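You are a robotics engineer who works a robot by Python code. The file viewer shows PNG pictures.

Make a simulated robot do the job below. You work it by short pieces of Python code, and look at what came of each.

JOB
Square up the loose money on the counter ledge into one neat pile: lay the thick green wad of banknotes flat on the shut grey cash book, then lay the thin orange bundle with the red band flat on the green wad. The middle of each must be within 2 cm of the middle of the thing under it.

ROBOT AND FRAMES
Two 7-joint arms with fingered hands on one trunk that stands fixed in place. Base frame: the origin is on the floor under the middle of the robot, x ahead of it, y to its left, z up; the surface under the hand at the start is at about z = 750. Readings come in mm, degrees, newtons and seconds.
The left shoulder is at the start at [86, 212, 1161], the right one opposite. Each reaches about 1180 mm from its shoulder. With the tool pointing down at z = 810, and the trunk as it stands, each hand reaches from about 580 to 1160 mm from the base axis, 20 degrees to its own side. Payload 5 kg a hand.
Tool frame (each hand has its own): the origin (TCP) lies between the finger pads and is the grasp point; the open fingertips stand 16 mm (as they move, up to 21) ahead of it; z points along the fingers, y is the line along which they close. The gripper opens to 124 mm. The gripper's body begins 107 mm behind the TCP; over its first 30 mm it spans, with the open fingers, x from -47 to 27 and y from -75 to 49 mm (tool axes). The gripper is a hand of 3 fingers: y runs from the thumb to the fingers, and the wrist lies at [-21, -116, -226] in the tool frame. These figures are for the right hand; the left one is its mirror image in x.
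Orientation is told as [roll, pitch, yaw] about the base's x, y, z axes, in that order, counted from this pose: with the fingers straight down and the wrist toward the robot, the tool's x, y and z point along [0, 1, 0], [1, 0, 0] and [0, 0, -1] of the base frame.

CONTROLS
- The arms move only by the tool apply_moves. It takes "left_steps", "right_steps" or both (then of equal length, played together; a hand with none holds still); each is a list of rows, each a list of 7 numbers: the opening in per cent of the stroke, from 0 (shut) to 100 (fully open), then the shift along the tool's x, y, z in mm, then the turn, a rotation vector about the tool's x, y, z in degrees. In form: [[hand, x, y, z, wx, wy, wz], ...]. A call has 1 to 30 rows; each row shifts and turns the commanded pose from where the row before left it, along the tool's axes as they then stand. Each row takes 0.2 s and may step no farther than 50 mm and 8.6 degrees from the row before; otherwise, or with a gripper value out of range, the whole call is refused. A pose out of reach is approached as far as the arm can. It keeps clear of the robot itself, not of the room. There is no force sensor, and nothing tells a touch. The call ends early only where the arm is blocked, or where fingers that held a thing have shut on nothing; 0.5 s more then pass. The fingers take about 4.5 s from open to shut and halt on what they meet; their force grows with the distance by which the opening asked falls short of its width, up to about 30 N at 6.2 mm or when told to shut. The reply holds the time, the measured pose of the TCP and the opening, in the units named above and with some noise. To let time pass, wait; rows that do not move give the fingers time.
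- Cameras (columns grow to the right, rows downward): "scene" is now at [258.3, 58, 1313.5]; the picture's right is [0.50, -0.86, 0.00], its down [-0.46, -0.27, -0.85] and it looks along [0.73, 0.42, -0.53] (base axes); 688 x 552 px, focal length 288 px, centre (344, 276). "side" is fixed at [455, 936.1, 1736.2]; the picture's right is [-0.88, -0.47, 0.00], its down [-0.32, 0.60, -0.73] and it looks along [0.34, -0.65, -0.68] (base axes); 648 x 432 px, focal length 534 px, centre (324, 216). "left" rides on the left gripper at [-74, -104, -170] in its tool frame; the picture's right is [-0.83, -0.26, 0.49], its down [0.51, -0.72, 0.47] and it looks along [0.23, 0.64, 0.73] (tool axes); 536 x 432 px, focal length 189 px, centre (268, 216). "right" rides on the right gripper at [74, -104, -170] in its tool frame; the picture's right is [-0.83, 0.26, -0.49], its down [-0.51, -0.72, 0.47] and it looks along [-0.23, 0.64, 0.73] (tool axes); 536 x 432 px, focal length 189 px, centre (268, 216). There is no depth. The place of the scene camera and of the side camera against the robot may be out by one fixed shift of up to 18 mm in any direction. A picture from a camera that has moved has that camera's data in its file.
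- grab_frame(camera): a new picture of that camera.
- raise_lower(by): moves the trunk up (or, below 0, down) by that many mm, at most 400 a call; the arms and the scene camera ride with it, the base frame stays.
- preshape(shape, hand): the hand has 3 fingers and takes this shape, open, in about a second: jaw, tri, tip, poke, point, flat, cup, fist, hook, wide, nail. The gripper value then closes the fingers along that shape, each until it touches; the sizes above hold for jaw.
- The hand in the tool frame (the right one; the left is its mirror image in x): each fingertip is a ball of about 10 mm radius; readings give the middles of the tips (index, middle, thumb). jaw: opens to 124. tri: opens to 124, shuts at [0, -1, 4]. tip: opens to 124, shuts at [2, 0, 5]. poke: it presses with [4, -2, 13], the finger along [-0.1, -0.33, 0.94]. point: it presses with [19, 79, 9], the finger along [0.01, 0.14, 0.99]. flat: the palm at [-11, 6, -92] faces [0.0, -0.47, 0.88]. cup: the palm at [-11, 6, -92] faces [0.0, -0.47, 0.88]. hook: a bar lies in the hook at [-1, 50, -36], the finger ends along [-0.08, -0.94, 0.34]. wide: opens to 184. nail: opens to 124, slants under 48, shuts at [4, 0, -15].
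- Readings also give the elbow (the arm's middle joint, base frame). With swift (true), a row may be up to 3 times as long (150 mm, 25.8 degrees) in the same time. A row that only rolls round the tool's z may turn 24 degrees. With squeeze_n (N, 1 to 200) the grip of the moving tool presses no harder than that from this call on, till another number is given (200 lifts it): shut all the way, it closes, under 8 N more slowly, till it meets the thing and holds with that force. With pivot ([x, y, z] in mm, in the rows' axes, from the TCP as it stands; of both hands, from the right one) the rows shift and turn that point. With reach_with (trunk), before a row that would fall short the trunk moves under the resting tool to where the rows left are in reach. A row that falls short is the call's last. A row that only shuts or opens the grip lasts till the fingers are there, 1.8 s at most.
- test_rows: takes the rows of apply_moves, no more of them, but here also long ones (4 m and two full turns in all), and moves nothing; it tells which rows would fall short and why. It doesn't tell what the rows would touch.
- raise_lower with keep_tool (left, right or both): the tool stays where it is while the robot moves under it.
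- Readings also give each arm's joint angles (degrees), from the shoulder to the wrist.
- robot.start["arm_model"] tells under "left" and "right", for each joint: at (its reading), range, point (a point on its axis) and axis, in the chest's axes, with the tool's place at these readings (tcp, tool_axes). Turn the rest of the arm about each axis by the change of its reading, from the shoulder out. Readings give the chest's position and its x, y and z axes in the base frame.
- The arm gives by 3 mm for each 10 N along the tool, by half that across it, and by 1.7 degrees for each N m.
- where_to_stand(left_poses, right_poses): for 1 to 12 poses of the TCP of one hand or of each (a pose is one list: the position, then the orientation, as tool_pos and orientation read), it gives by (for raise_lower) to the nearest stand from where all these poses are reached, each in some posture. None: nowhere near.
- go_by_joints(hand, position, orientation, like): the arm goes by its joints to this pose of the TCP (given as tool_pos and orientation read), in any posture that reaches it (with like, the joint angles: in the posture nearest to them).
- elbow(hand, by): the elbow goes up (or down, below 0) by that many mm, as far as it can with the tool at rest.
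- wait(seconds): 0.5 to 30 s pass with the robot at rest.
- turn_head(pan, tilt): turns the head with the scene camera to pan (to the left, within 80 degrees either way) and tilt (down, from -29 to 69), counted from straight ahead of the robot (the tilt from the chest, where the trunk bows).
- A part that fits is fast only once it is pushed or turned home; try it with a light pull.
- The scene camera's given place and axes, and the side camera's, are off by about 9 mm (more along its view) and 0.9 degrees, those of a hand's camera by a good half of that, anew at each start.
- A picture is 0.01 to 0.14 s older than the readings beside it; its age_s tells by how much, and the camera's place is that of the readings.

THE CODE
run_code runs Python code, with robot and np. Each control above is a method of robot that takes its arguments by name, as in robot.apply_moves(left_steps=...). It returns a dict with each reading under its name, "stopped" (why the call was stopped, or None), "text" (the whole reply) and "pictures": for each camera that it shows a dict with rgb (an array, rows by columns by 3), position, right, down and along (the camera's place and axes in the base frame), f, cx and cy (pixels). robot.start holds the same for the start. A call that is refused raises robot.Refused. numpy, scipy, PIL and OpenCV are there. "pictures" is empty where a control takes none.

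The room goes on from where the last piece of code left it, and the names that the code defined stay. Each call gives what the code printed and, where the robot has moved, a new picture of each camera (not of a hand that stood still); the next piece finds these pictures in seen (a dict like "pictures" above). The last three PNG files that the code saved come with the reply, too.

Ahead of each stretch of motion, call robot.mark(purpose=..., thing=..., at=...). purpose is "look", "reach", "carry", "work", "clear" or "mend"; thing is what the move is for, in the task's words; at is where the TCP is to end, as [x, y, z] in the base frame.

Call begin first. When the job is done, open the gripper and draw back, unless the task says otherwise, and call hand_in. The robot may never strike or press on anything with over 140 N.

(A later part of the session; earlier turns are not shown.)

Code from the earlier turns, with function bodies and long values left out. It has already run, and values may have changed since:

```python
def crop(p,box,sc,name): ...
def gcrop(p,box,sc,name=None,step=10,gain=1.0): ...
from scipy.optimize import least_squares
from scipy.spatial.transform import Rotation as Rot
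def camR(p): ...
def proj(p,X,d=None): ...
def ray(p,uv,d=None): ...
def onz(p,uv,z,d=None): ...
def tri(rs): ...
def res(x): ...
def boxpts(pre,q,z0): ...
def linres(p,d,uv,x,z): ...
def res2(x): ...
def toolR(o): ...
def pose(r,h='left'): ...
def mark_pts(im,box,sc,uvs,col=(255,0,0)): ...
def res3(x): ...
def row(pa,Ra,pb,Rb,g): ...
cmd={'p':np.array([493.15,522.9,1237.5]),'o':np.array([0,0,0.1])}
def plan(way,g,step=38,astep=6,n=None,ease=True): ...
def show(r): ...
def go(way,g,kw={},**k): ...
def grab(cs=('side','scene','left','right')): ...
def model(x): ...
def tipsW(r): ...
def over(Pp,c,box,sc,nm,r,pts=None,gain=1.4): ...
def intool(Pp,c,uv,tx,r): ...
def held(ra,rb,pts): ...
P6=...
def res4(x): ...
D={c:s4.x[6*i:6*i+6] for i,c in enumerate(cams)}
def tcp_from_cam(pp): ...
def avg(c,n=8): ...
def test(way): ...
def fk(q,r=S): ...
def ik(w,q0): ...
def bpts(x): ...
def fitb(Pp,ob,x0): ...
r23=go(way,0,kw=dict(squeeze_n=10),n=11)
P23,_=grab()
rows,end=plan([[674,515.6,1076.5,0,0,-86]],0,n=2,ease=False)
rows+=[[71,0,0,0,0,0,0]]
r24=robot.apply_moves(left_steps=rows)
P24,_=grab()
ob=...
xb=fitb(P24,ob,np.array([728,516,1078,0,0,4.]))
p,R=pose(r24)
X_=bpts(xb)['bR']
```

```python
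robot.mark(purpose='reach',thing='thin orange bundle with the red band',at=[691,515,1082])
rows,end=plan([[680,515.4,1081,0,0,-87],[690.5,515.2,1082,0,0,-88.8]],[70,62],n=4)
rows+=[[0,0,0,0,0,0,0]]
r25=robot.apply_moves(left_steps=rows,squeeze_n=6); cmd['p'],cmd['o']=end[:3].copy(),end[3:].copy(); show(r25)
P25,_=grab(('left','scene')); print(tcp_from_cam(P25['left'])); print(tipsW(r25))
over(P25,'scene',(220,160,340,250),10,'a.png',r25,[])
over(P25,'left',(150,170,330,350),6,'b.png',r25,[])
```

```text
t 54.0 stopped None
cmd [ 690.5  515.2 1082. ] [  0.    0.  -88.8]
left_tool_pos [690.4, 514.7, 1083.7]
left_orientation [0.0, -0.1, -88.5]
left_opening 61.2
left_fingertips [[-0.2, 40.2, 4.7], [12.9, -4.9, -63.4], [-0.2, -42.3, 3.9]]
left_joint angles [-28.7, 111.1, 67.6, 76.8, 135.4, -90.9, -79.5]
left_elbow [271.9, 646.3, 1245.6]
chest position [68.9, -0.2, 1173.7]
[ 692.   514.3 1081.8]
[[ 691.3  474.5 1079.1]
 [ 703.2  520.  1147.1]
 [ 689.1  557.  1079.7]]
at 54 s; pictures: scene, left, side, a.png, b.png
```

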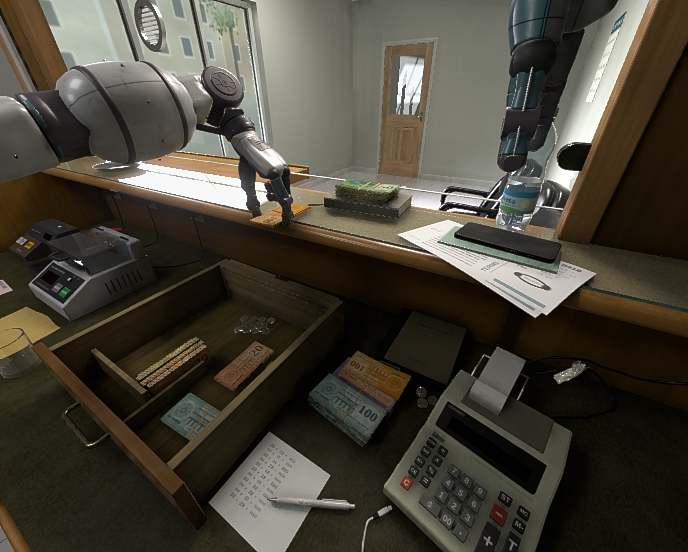

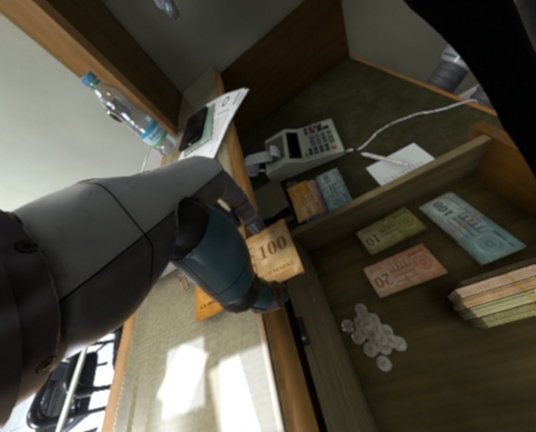

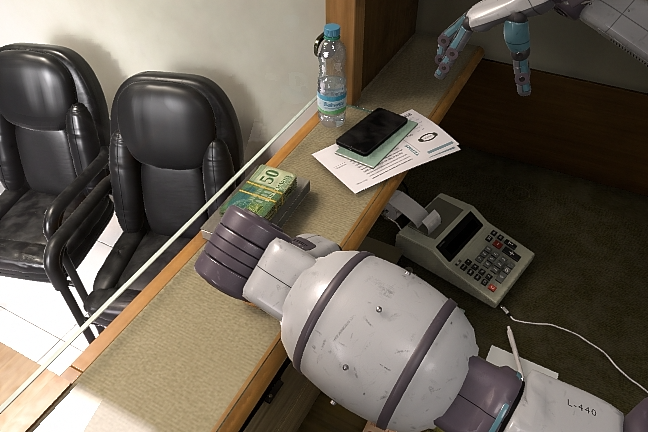

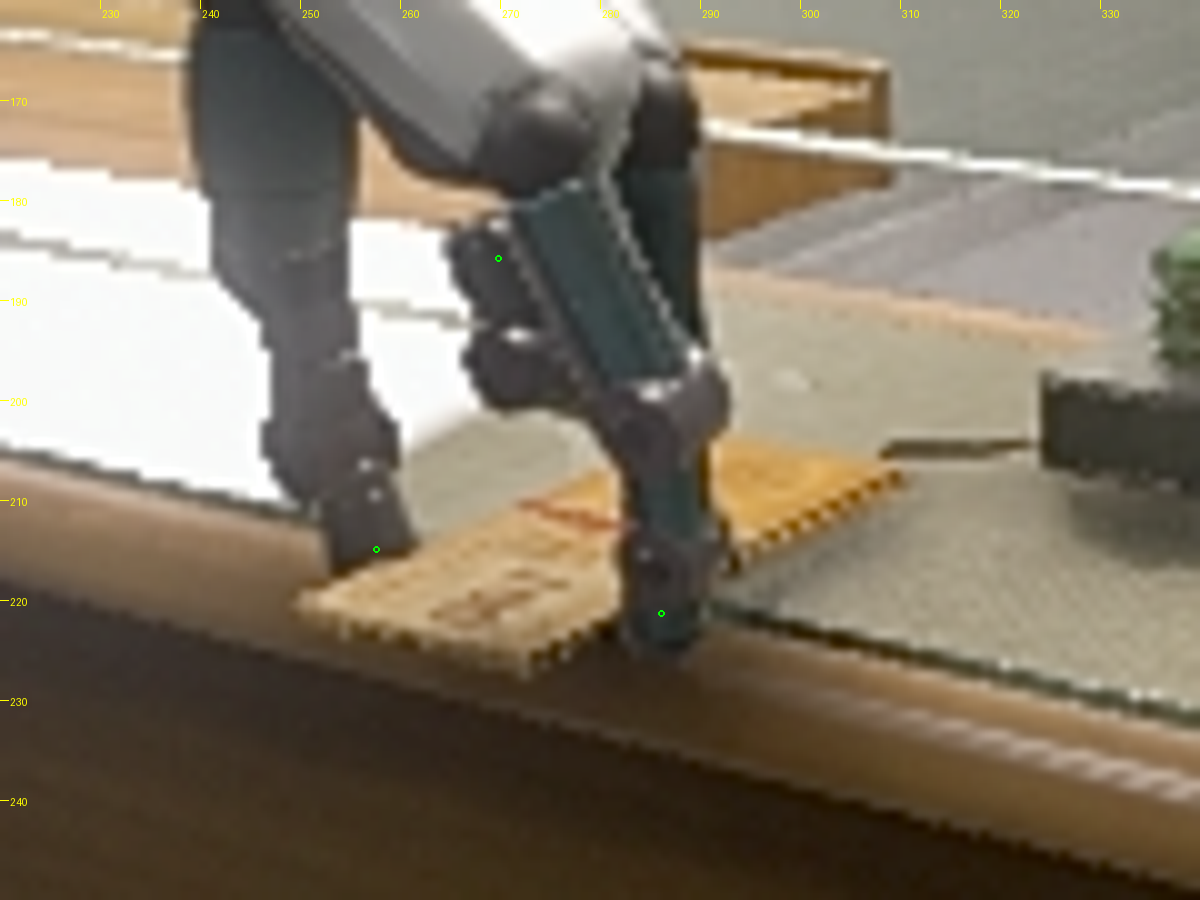

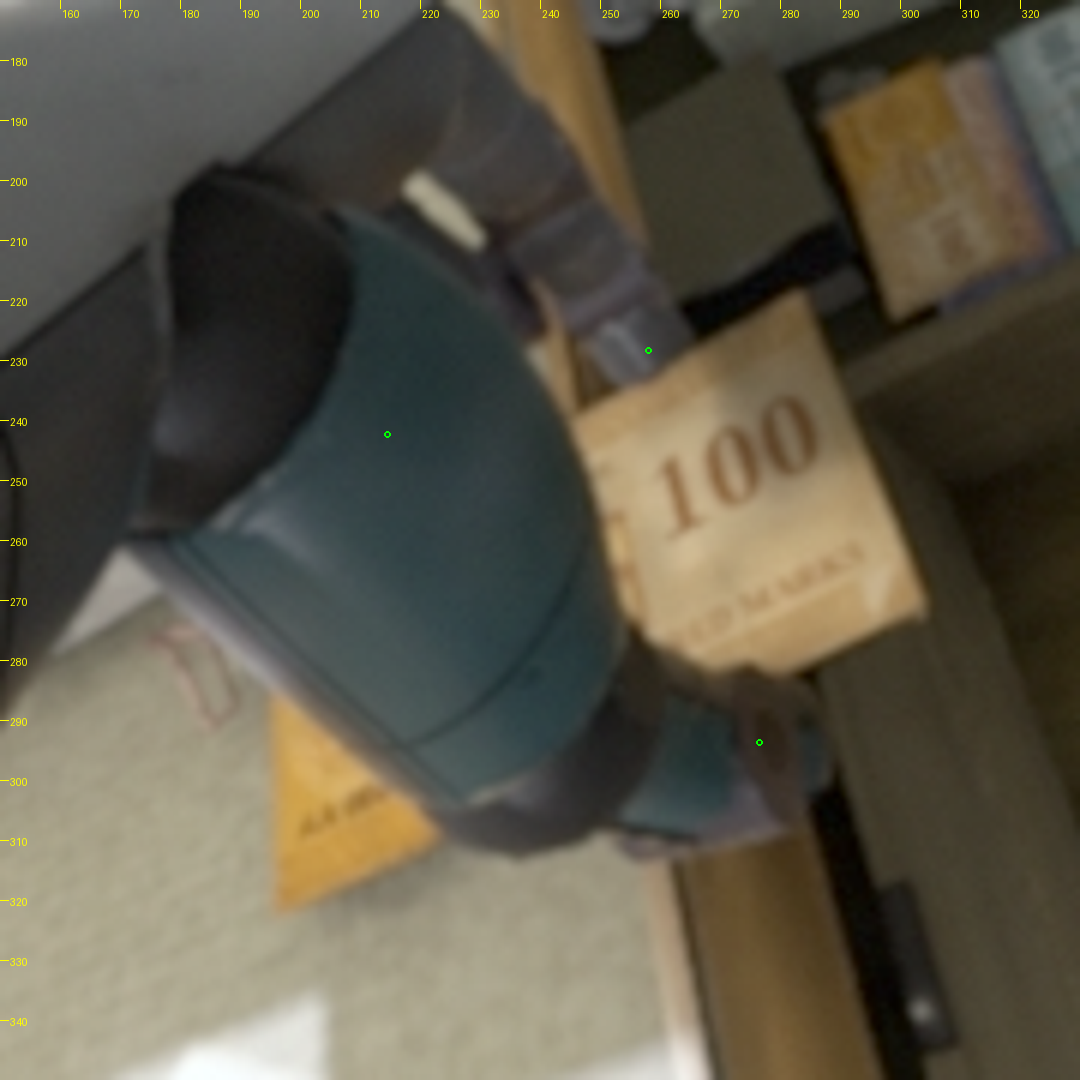

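```python
robot.mark(purpose='carry',thing='thin orange bundle with the red band',at=[878,335,1137])
r26=go([[691,515.2,1098,0,0,-88.8],[718,507,1128,0,0,-77],[775,465,1155,0,0,-47]],0,n=9)
P26,_=grab(('scene','left','right')); print(tcp_from_cam(P26['left']))
over(P26,'scene',(260,120,380,220),10,'a.png',r26,[])
over(P26,'left',(150,170,330,350),6,'b.png',r26,[])
over(P26,'right',(0,0,230,160),5,'c.png',r26,[])
```

```text
t 56.3 stopped None
cmd [ 775.  465. 1155.] [  0.   0. -47.]
left_tool_pos [775.6, 465.3, 1155.6]
left_orientation [0.1, -0.2, -47.1]
left_opening 60.5
left_fingertips [[-0.2, 40.2, 4.7], [12.9, -2.8, -70.5], [-0.2, -42.3, 3.9]]
left_joint angles [-20.8, 115.5, 64.7, 79.9, 124.4, -70.0, -35.6]
left_elbow [283.6, 628.4, 1290.7]
chest position [69.3, 0.3, 1171.0]
[ 776.6  465.  1156.4]
at 56 s; pictures: scene, left, side, a.png, b.png, c.png
```

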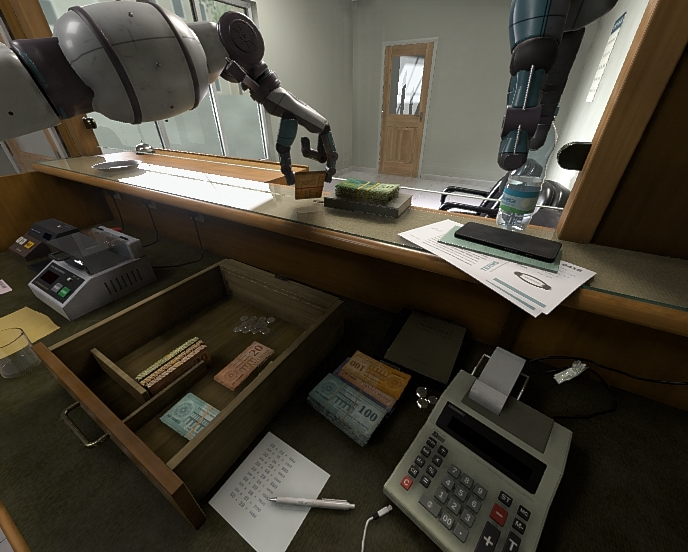

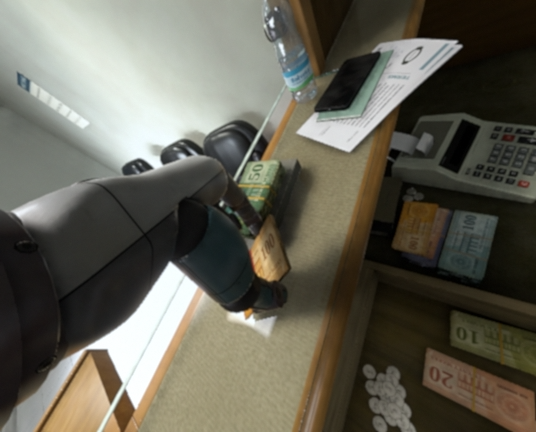

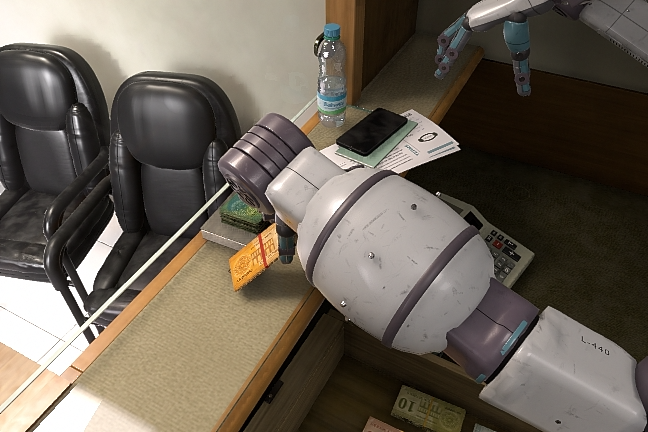

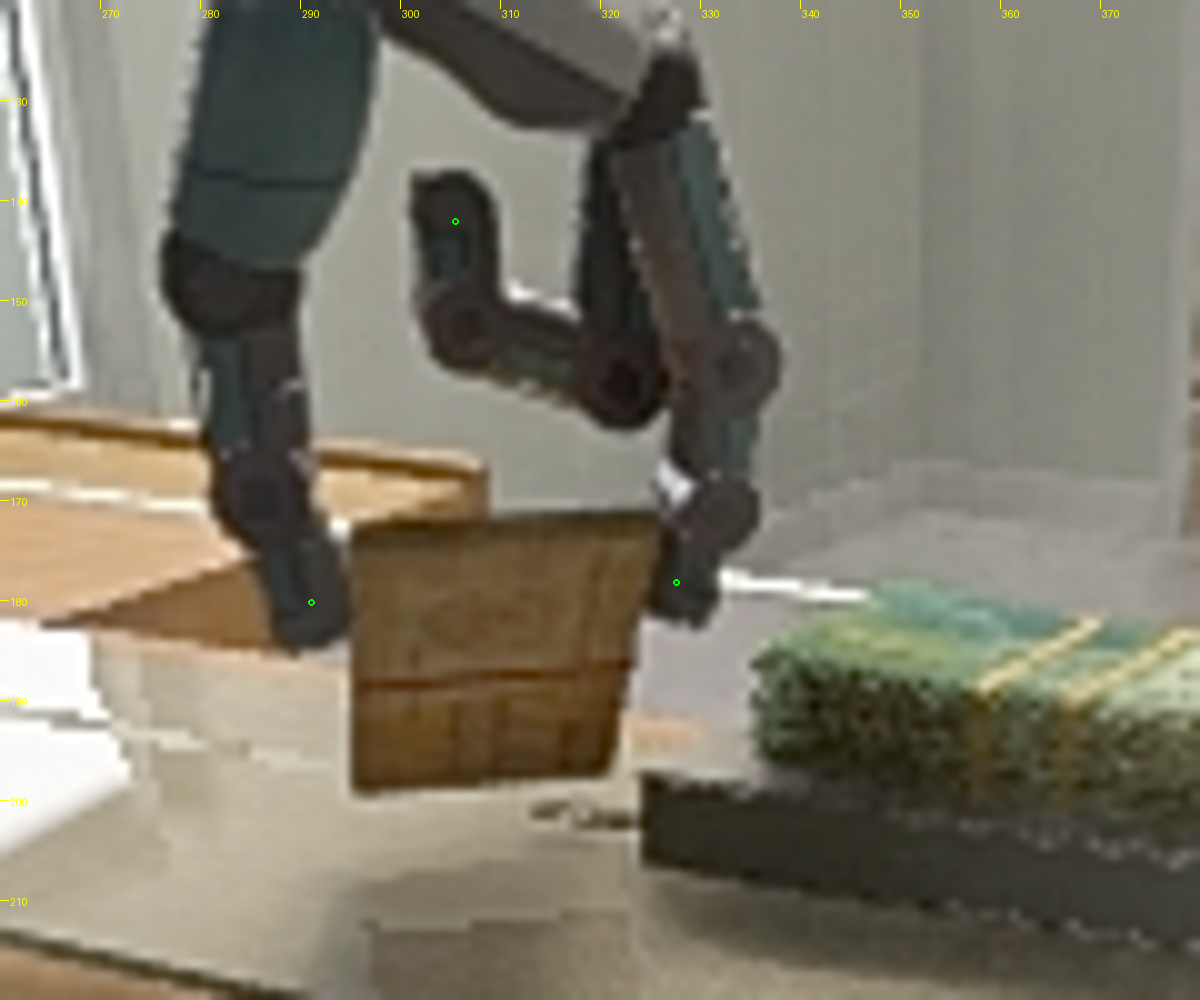

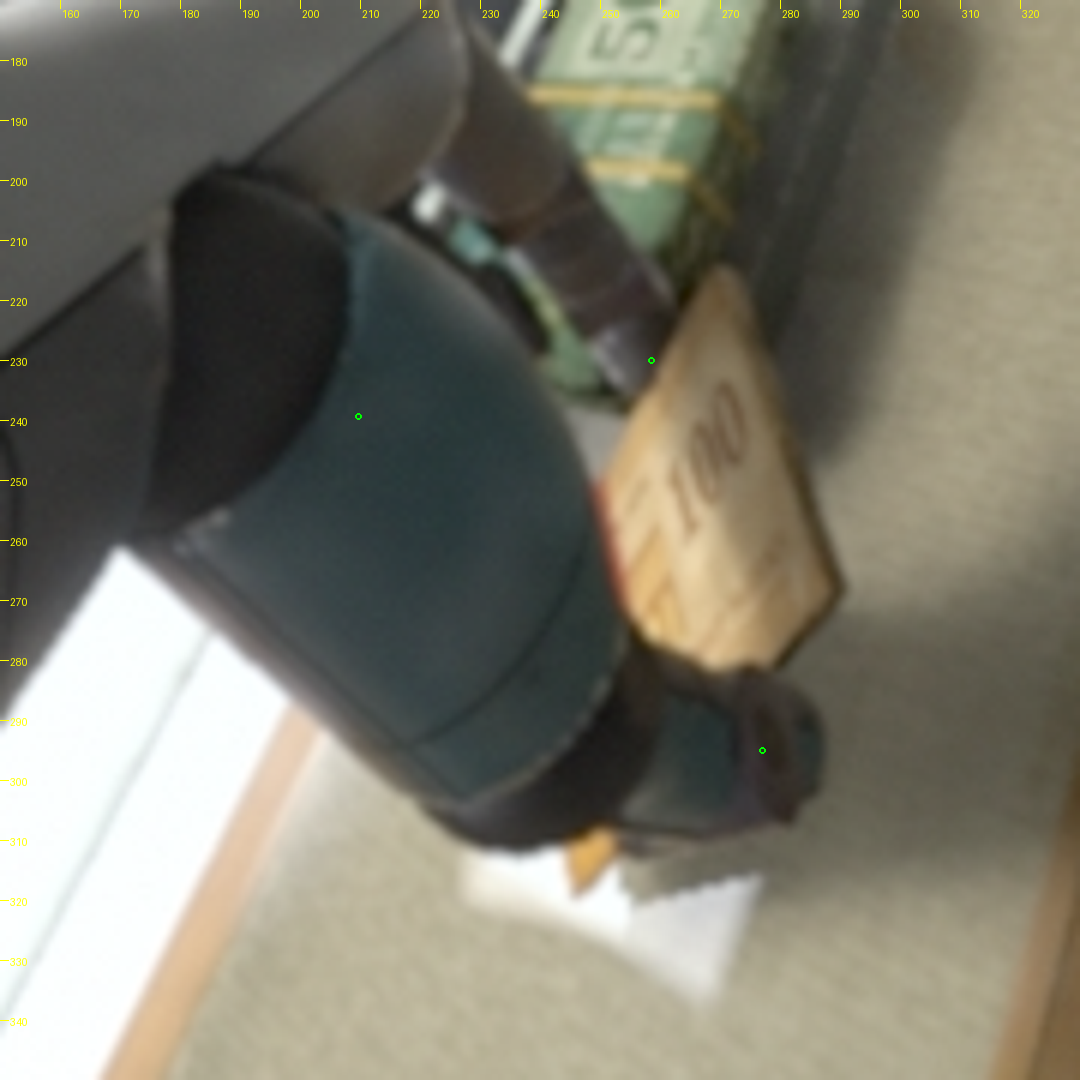

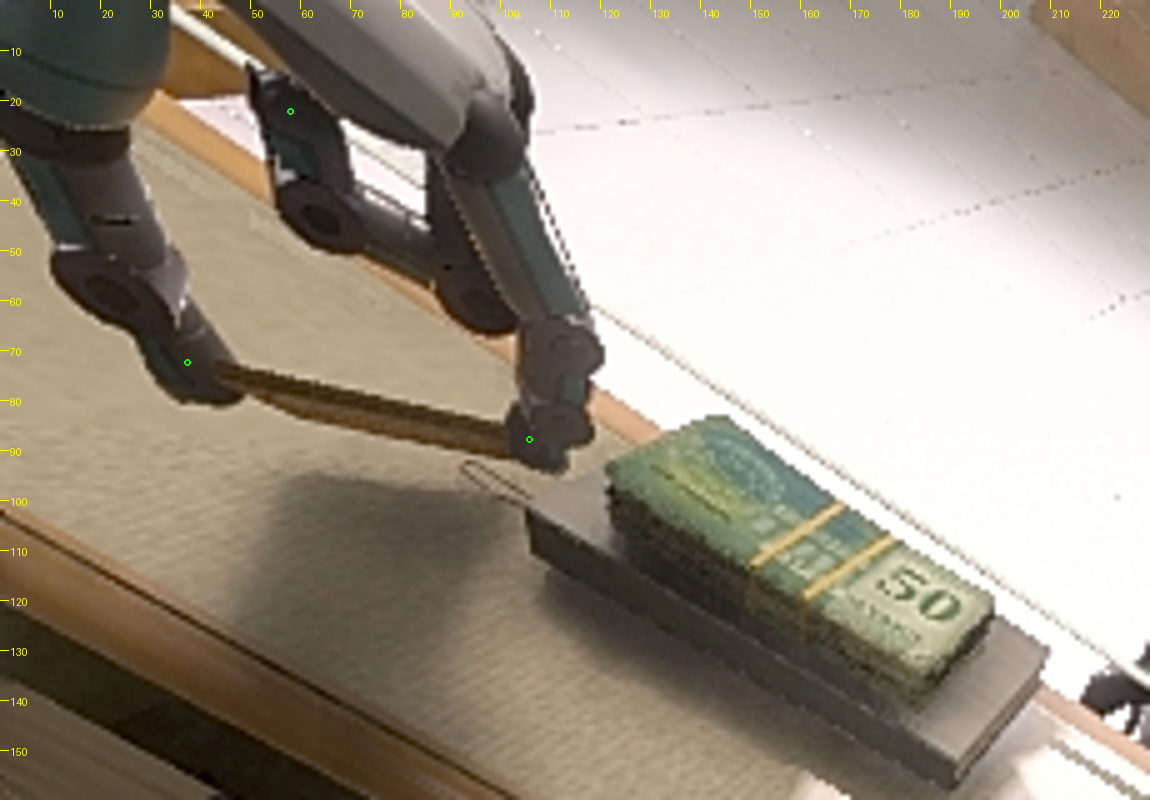

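```python
P26.update(grab(('side',))[0])
ob=[('scene','NLb',(295.2,173.8)),('scene','NRb',(325.8,172)),('scene','FLb',(295.2,199.7)),('scene','FRb',(321,197.3)),('scene','bLb',(295.2,188.8)),('scene','bRb',(323.3,186.3)),
('left','NL',(289,268)),('left','NR',(270.7,213.5)),('left','FL',(246,319.5)),('side','FL',(235,291)),('side','FR',(229,259))]
xb=fitb(P26,ob,np.r_[793,481,1127,np.degrees(Rot.from_euler('yz',[45,43],degrees=True).as_rotvec())])
p,R=pose(r26); print(xb[:3],R.T@(xb[:3]-p))
for n,v in bpts(xb).items():
    if n.endswith('b'): print(n,v,R.T@(v-p))
pc=tcp_from_cam(P25['left']); _,R=pose(r25)
for n,uv in dict(NR=(284,217.5),NL=(304.5,271.5),FL=(196,322)).items(): print(n,R.T@(onz(P25['left'],uv,pc[2]-2,D['left'])-pc))
# wad on the book
ow=[(P6,'side','gFL',(219,211.3)),(P6,'side','gFR',(261.3,163.7)),(P6,'side','gNR',(296.7,174.5)),(P6,'side','gNL',(258,223)),(P6,'side','gFLb',(221.3,222)),(P6,'side','gNRb',(296.7,185.3)),
(P6,'left','gFL',(279.8,121.5)),(P6,'left','gFR',(306.5,67.5)),(P6,'left','gNR',(348,51.5)),(P6,'left','gNL',(329.5,112)),(P6,'left','gFLb',(288,136)),(P6,'left','gNLb',(332,127.5)),
(P6,'right','gFL',(143.5,81.7)),(P6,'right','gFR',(199,119.3)),(P6,'right','gNR',(186,134.5)),(P6,'right','gNL',(120.7,93.3))]
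f=lambda x: np.concatenate([proj(Pp[c],boxpts('g',x[:6],x[6])[n],D[c])-uv for Pp,c,n,uv in ow])
sw=least_squares(f,[877,369,2.6,138,72,27,1100]); print(sw.x,np.abs(sw.fun).max())
gcrop(P26['side'],(190,190,320,310),8,'a.png',gain=1.3)
```

```text
res [ 0.1  0.4  0.7  0.3  0.5 -0.4  0.3  0.   0.4 -0.7  0.3 -0.1  0.3  0.4 -0.7  0.4 -0.4  0.4  0.5 -0.3  0.8  0.3]
[ 794.3  482.  1129.4] [25.1  0.4 26.3]
FLb [ 811.6  542.3 1084.6] [ 78.7 -32.2  71.1]
FRb [ 856.4  493.2 1085.1] [78.1 34.3 70.8]
NLb [ 730.5  469.2 1170.5] [-30.4 -33.5 -15.1]
NRb [ 775.3  420.1 1171. ] [-31.   33.  -15.4]
bLb [ 771.4  506.1 1127.1] [ 24.7 -32.8  28.4]
bRb [ 816.2  457.  1127.6] [24.1 33.7 28.1]
NR [-37.7  33.5   2.1]
NL [-35.6 -35.2   1.9]
FL [102.  -32.3   1.9]
[ 877.9  369.6    2.4  139.3   73.    25.5 1102.6] 1.536217467861718
at 56 s; pictures: a.png
```

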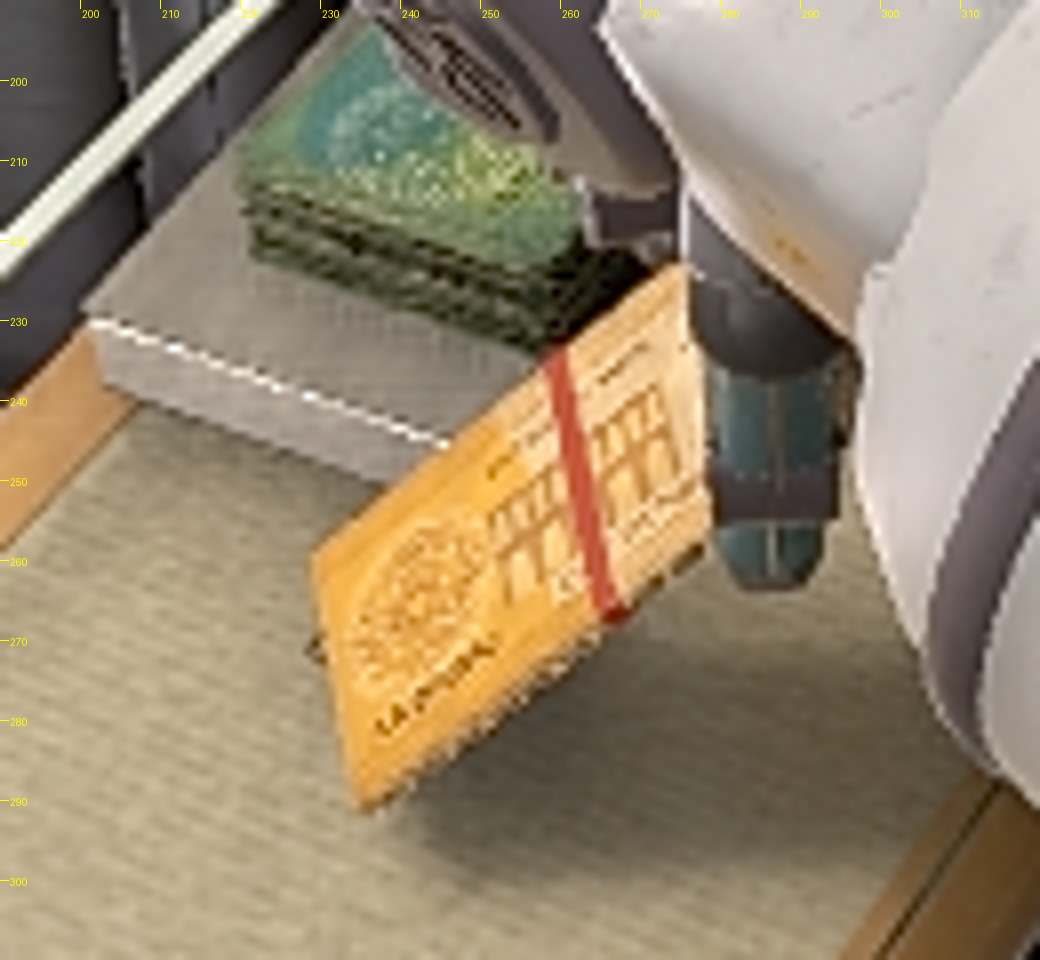

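```python
way=[[806,445,1208,0,0,-30],[855,408,1230,0,0,-6],[876,375,1215,0,0,2.4],[877.7,351,1186,0,0,2.4],[878.2,340.5,1161,0,0,2.4],[878.3,337.5,1146,0,0,2.4]]
rows,end=plan(way,0,n=17); print(np.array(rows)); t=robot.test_rows(left_steps=rows)['text']; print(t)
if 'every row' in t:
    r27=robot.apply_moves(left_steps=rows); cmd['p'],cmd['o']=end[:3].copy(),end[3:].copy(); show(r27)
    P27,_=grab(); print(tcp_from_cam(P27['left']))
    wp=[v for k,v in boxpts('g',sw.x[:6],sw.x[6]).items() if not k.endswith('b')]
    over(P27,'side',(185,110,345,270),7,'a.png',r27,wp)
    over(P27,'left',(150,150,380,350),5,'b.png',r27,wp)
    over(P27,'scene',(310,140,430,220),10,'c.png',r27,wp)
```

```text
[[  0.    1.    3.6  -7.3   0.    0.   -1.8]
 [  0.    1.2   5.1  -9.8   0.    0.   -2.5]
 [  0.    1.2   6.5 -11.3   0.    0.   -3.1]
 [  0.    0.9   7.8 -11.5   0.    0.   -3.6]
 [  0.    0.3   9.   -9.8   0.    0.   -4. ]
 [  0.   -0.4  10.   -6.8   0.    0.   -4.3]
 [  0.   -0.9  10.4  -6.1   0.    0.   -4.6]
 [  0.   -2.   10.9  -5.4   0.    0.   -4.7]
 [  0.   -3.7  11.4  -4.1   0.    0.   -4.7]
 [  0.   -6.   11.8  -2.4   0.    0.   -4.7]
 [  0.   -9.4  12.6   0.4   0.    0.   -4.8]
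 [  0.  -16.9  14.1   7.9   0.    0.   -5.3]
 [  0.  -17.1   4.   12.1   0.    0.   -1.2]
 [  0.  -14.9   0.3  19.1   0.    0.    0. ]
 [  0.   -9.    0.1  17.5   0.    0.    0. ]
 [  0.   -4.9  -0.   15.2   0.    0.    0. ]
 [  0.   -2.1  -0.   11.4   0.    0.    0. ]]
every row is in reach
left fingertips at the last pose, as now bent (base frame): [[919.0, 339.0, 1142.0], [875.0, 350.0, 1218.0], [837.0, 336.0, 1143.0]]
t 60.2 stopped None
cmd [ 878.3  337.5 1146. ] [0.  0.  2.4]
left_tool_pos [878.1, 337.5, 1146.9]
left_orientation [0.1, -0.1, 2.3]
left_opening 60.5
left_fingertips [[-0.2, 40.2, 4.7], [12.9, -2.8, -70.5], [-0.2, -42.3, 3.9]]
left_joint angles [-15.2, 133.5, 50.8, 85.9, 95.9, -56.2, 38.5]
left_elbow [358.3, 540.1, 1380.5]
chest position [69.3, 0.2, 1170.8]
[ 878.4  339.8 1146.7]
at 60 s; pictures: scene, left, side, a.png, b.png, c.png
```

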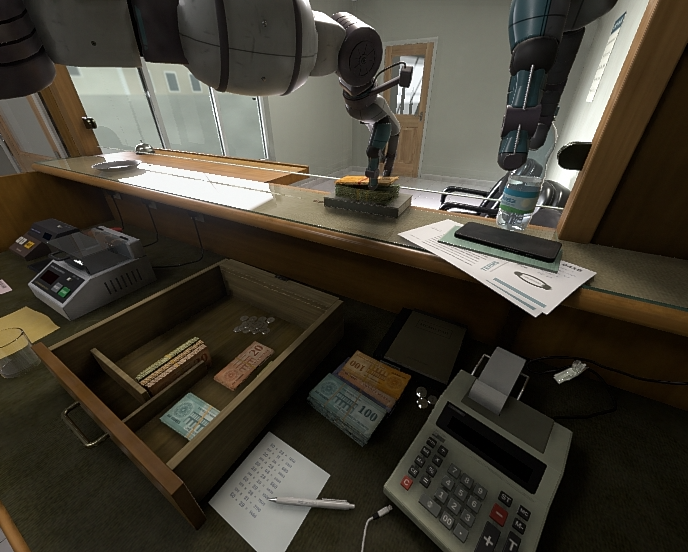

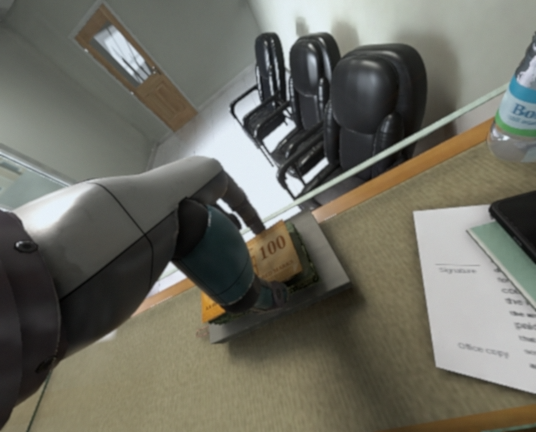

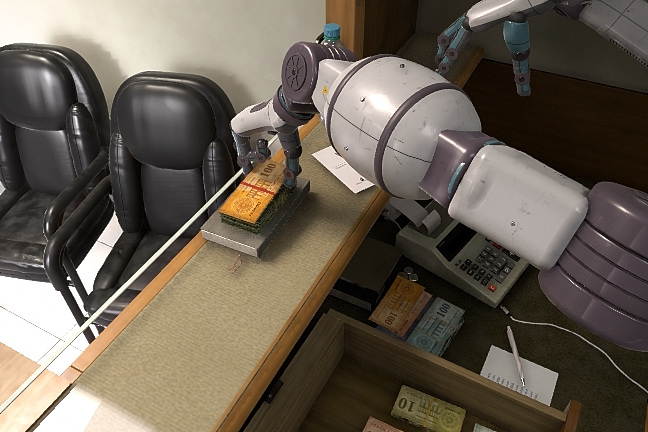

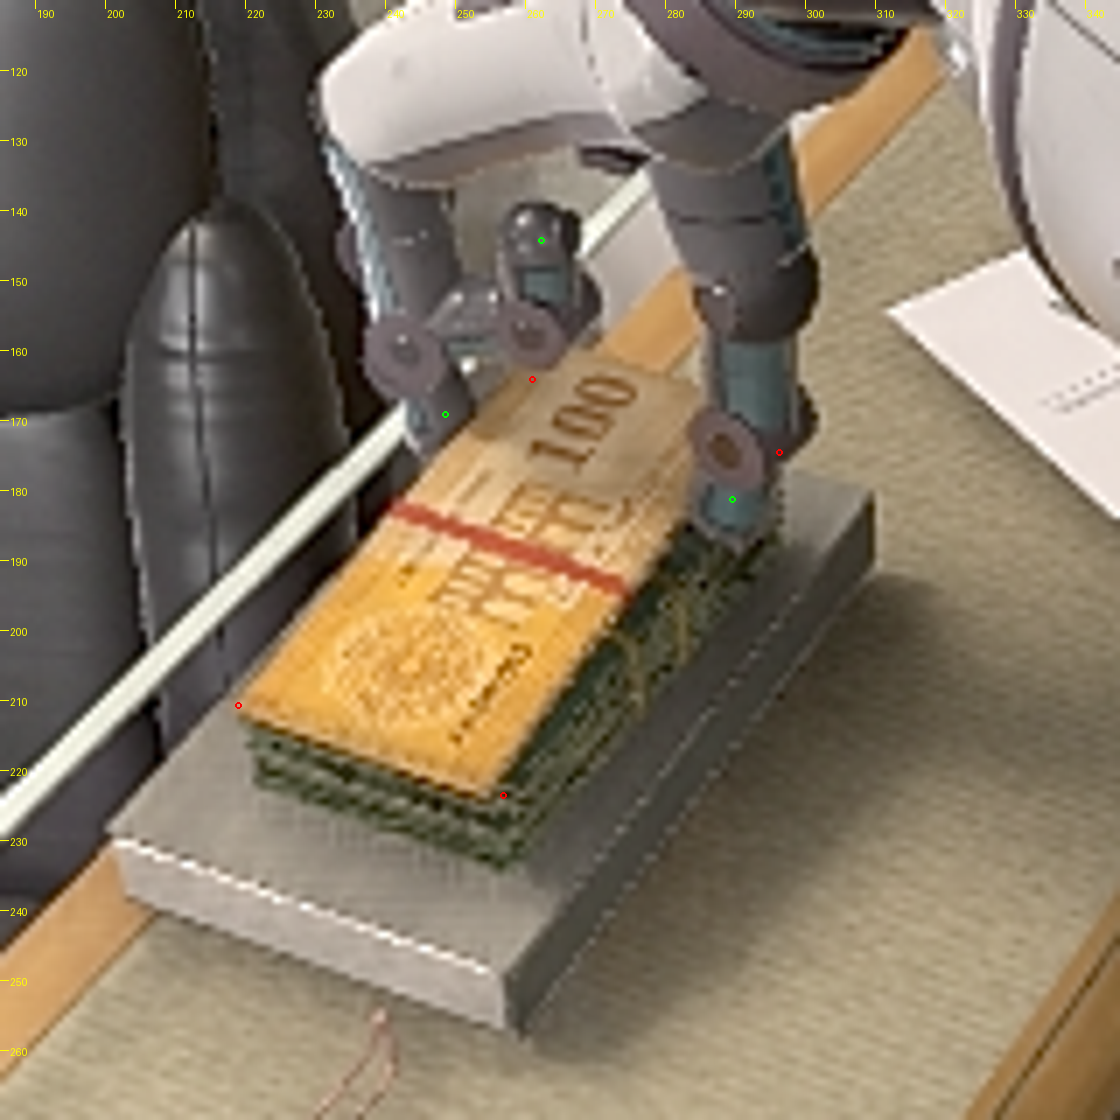

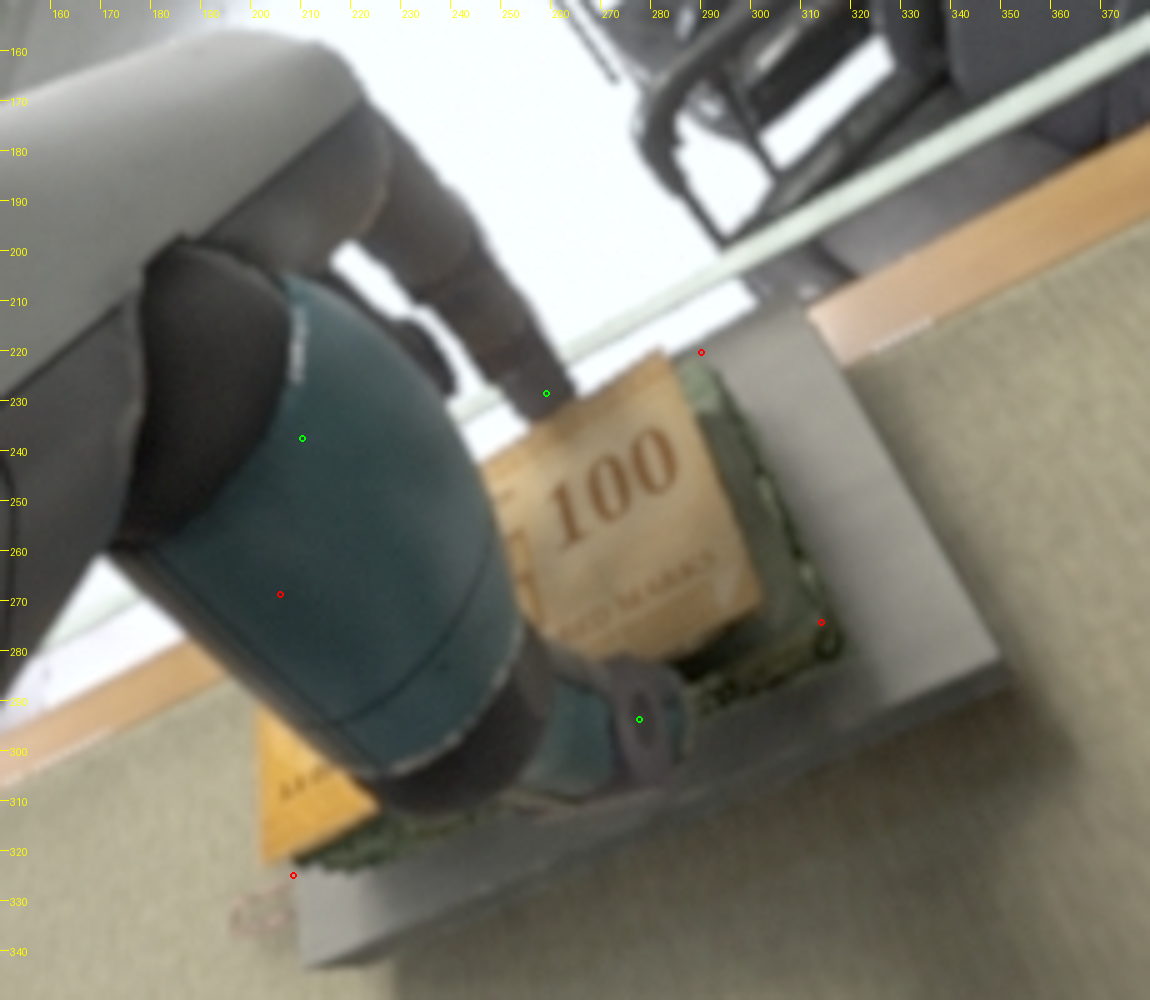

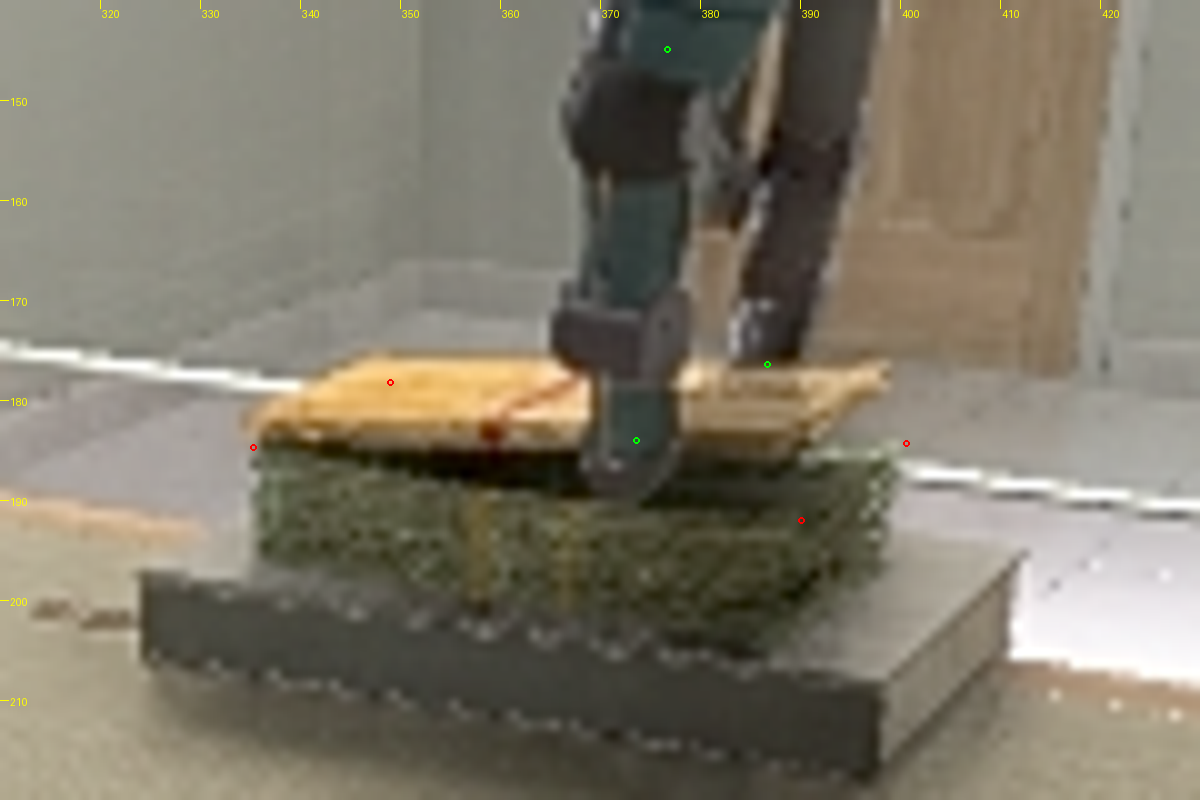

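```python
r28=go([[878.3,335,1136.8,0,0,2.4]],0,n=3)
robot.mark(purpose='clear',thing='thin orange bundle with the red band',at=[700,400,1235])
r29=robot.apply_moves(left_steps=[[63,0,0,0,0,0,0]]); show(r29)
P29,_=grab()
over(P29,'side',(185,110,345,270),7,'a.png',r29,wp)
over(P29,'scene',(310,140,430,220),10,'c.png',r29,wp)
```

```text
t 61.2 stopped None
cmd [ 878.3  335.  1136.8] [0.  0.  2.4]
left_tool_pos [878.2, 335.1, 1138.9]
left_orientation [0.1, -0.1, 2.5]
left_opening 60.4
left_fingertips [[-0.2, 40.2, 4.7], [12.9, -2.8, -70.5], [-0.2, -42.3, 3.9]]
left_joint angles [-16.1, 133.3, 51.5, 86.5, 94.7, -56.0, 39.6]
left_elbow [359.7, 541.0, 1373.6]
chest position [68.2, -1.4, 1172.3]
t 62.6 stopped None
cmd [ 878.3  335.  1136.8] [0.  0.  2.4]
left_tool_pos [877.9, 334.7, 1136.9]
left_orientation [0.0, 0.0, 2.4]
left_opening 79.5
left_fingertips [[0.5, 49.1, 4.1], [13.0, -4.7, -59.5], [-1.2, -49.9, 4.4]]
left_joint angles [-16.2, 133.3, 51.5, 86.5, 94.8, -56.0, 39.5]
left_elbow [358.9, 541.2, 1374.3]
chest position [68.3, -1.4, 1172.2]
at 63 s; pictures: scene, left, side, a.png, c.png
```

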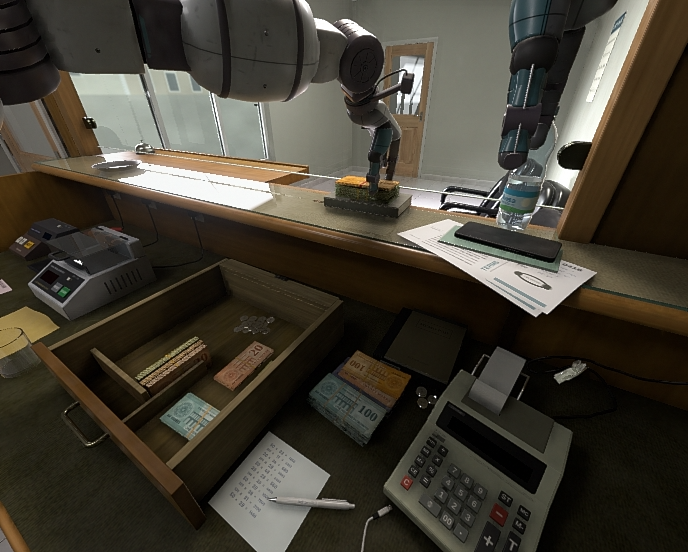

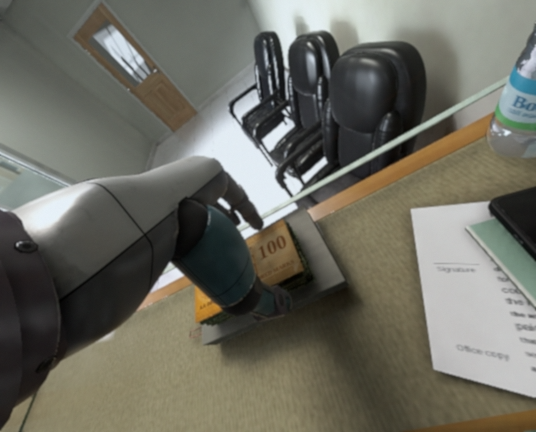

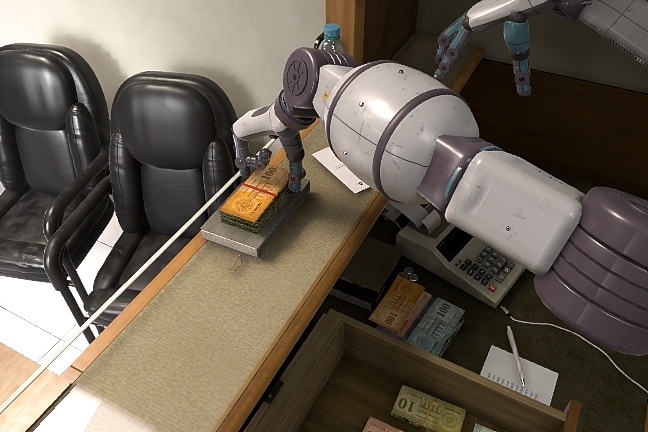

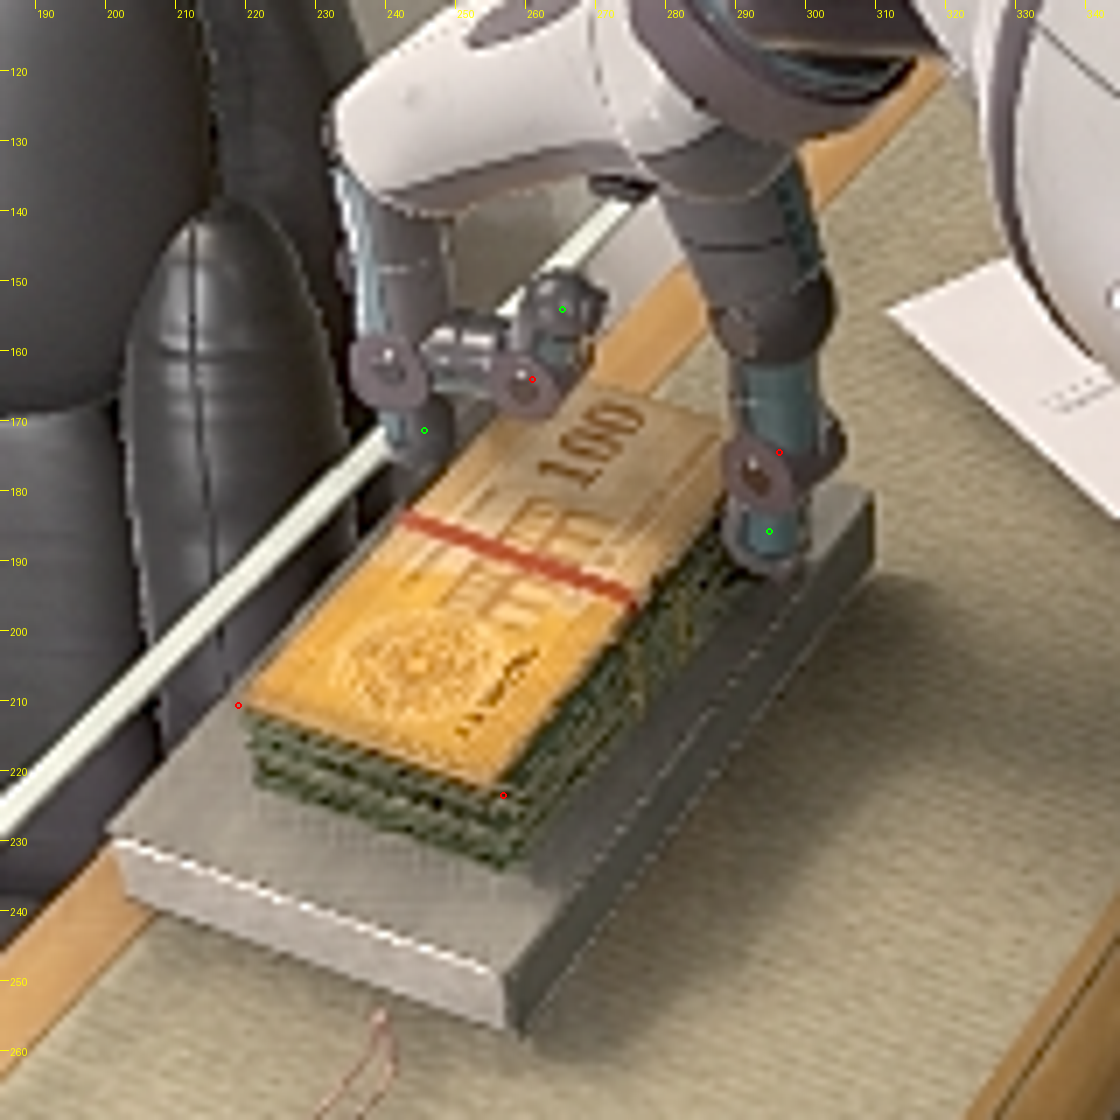

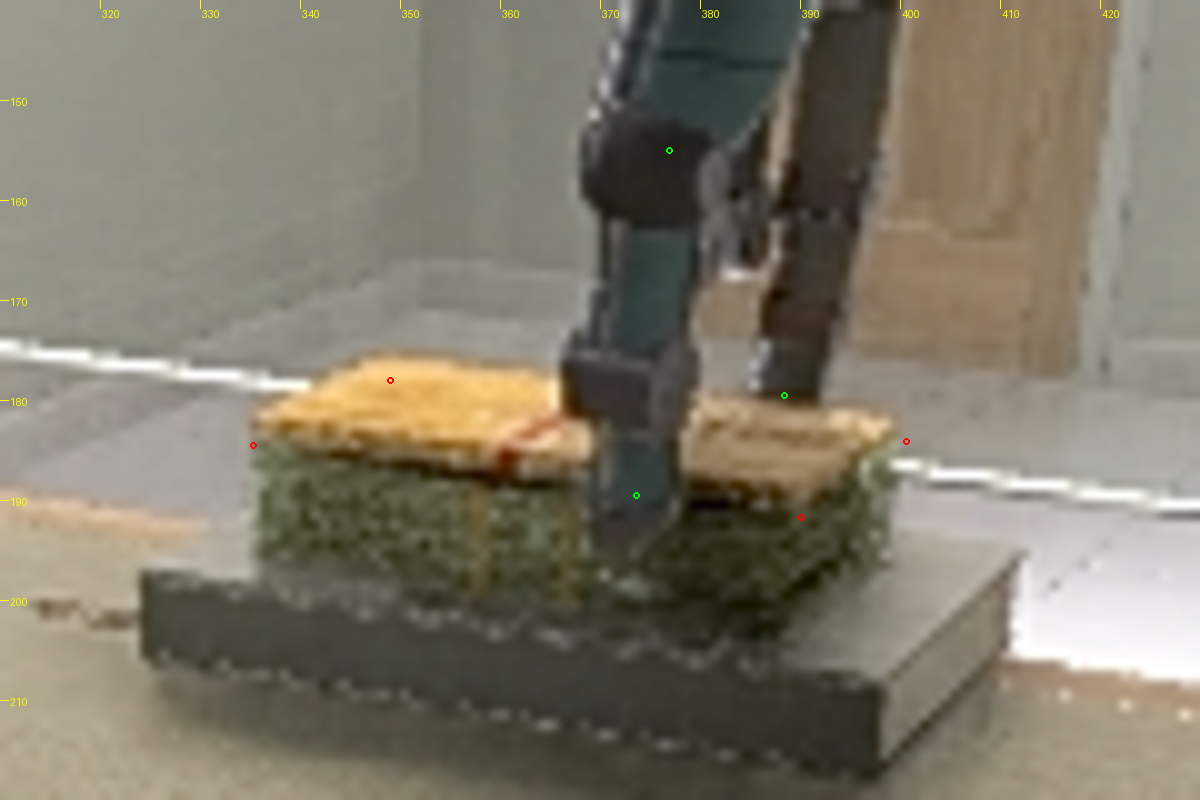

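```python
way=[[877,335,1162,0,0,2.4],[835,348,1195,0,0,2],[700,400,1235,0,0,0]]
rows,end=plan(way,63,n=11)
for w in rows[4:]: w[0]=100
t=robot.test_rows(left_steps=rows)['text']; print(t)
if 'every row' in t:
    r30=robot.apply_moves(left_steps=rows,squeeze_n=200); cmd['p'],cmd['o']=end[:3].copy(),end[3:].copy(); show(r30)
    P30,_=grab()
    gcrop(P30['side'],(190,150,320,290),8,'a.png',gain=1.3)
    gcrop(P30['right'],(90,70,220,170),9,'b.png',gain=1.3)
    gcrop(P30['scene'],(305,165,425,225),11,'c.png',gain=1.3)
```

```text
every row is in reach
left fingertips at the last pose, as now bent (base frame): [[749.0, 400.0, 1230.0], [695.0, 413.0, 1294.0], [650.0, 399.0, 1231.0]]
t 65.4 stopped None
cmd [ 700.  400. 1235.] [0. 0. 0.]
left_tool_pos [700.5, 401.2, 1236.7]
left_orientation [0.1, -0.1, 0.2]
left_opening 113.6
left_fingertips [[-1.1, 66.2, 4.7], [13.2, -4.2, -57.2], [0.3, -71.6, 2.4]]
left_joint angles [3.8, 114.8, 51.2, 104.7, 95.7, -72.0, 35.3]
left_elbow [212.1, 633.8, 1351.4]
chest position [69.0, -0.1, 1172.5]
at 67 s; pictures: scene, left, side, a.png, b.png, c.png
```

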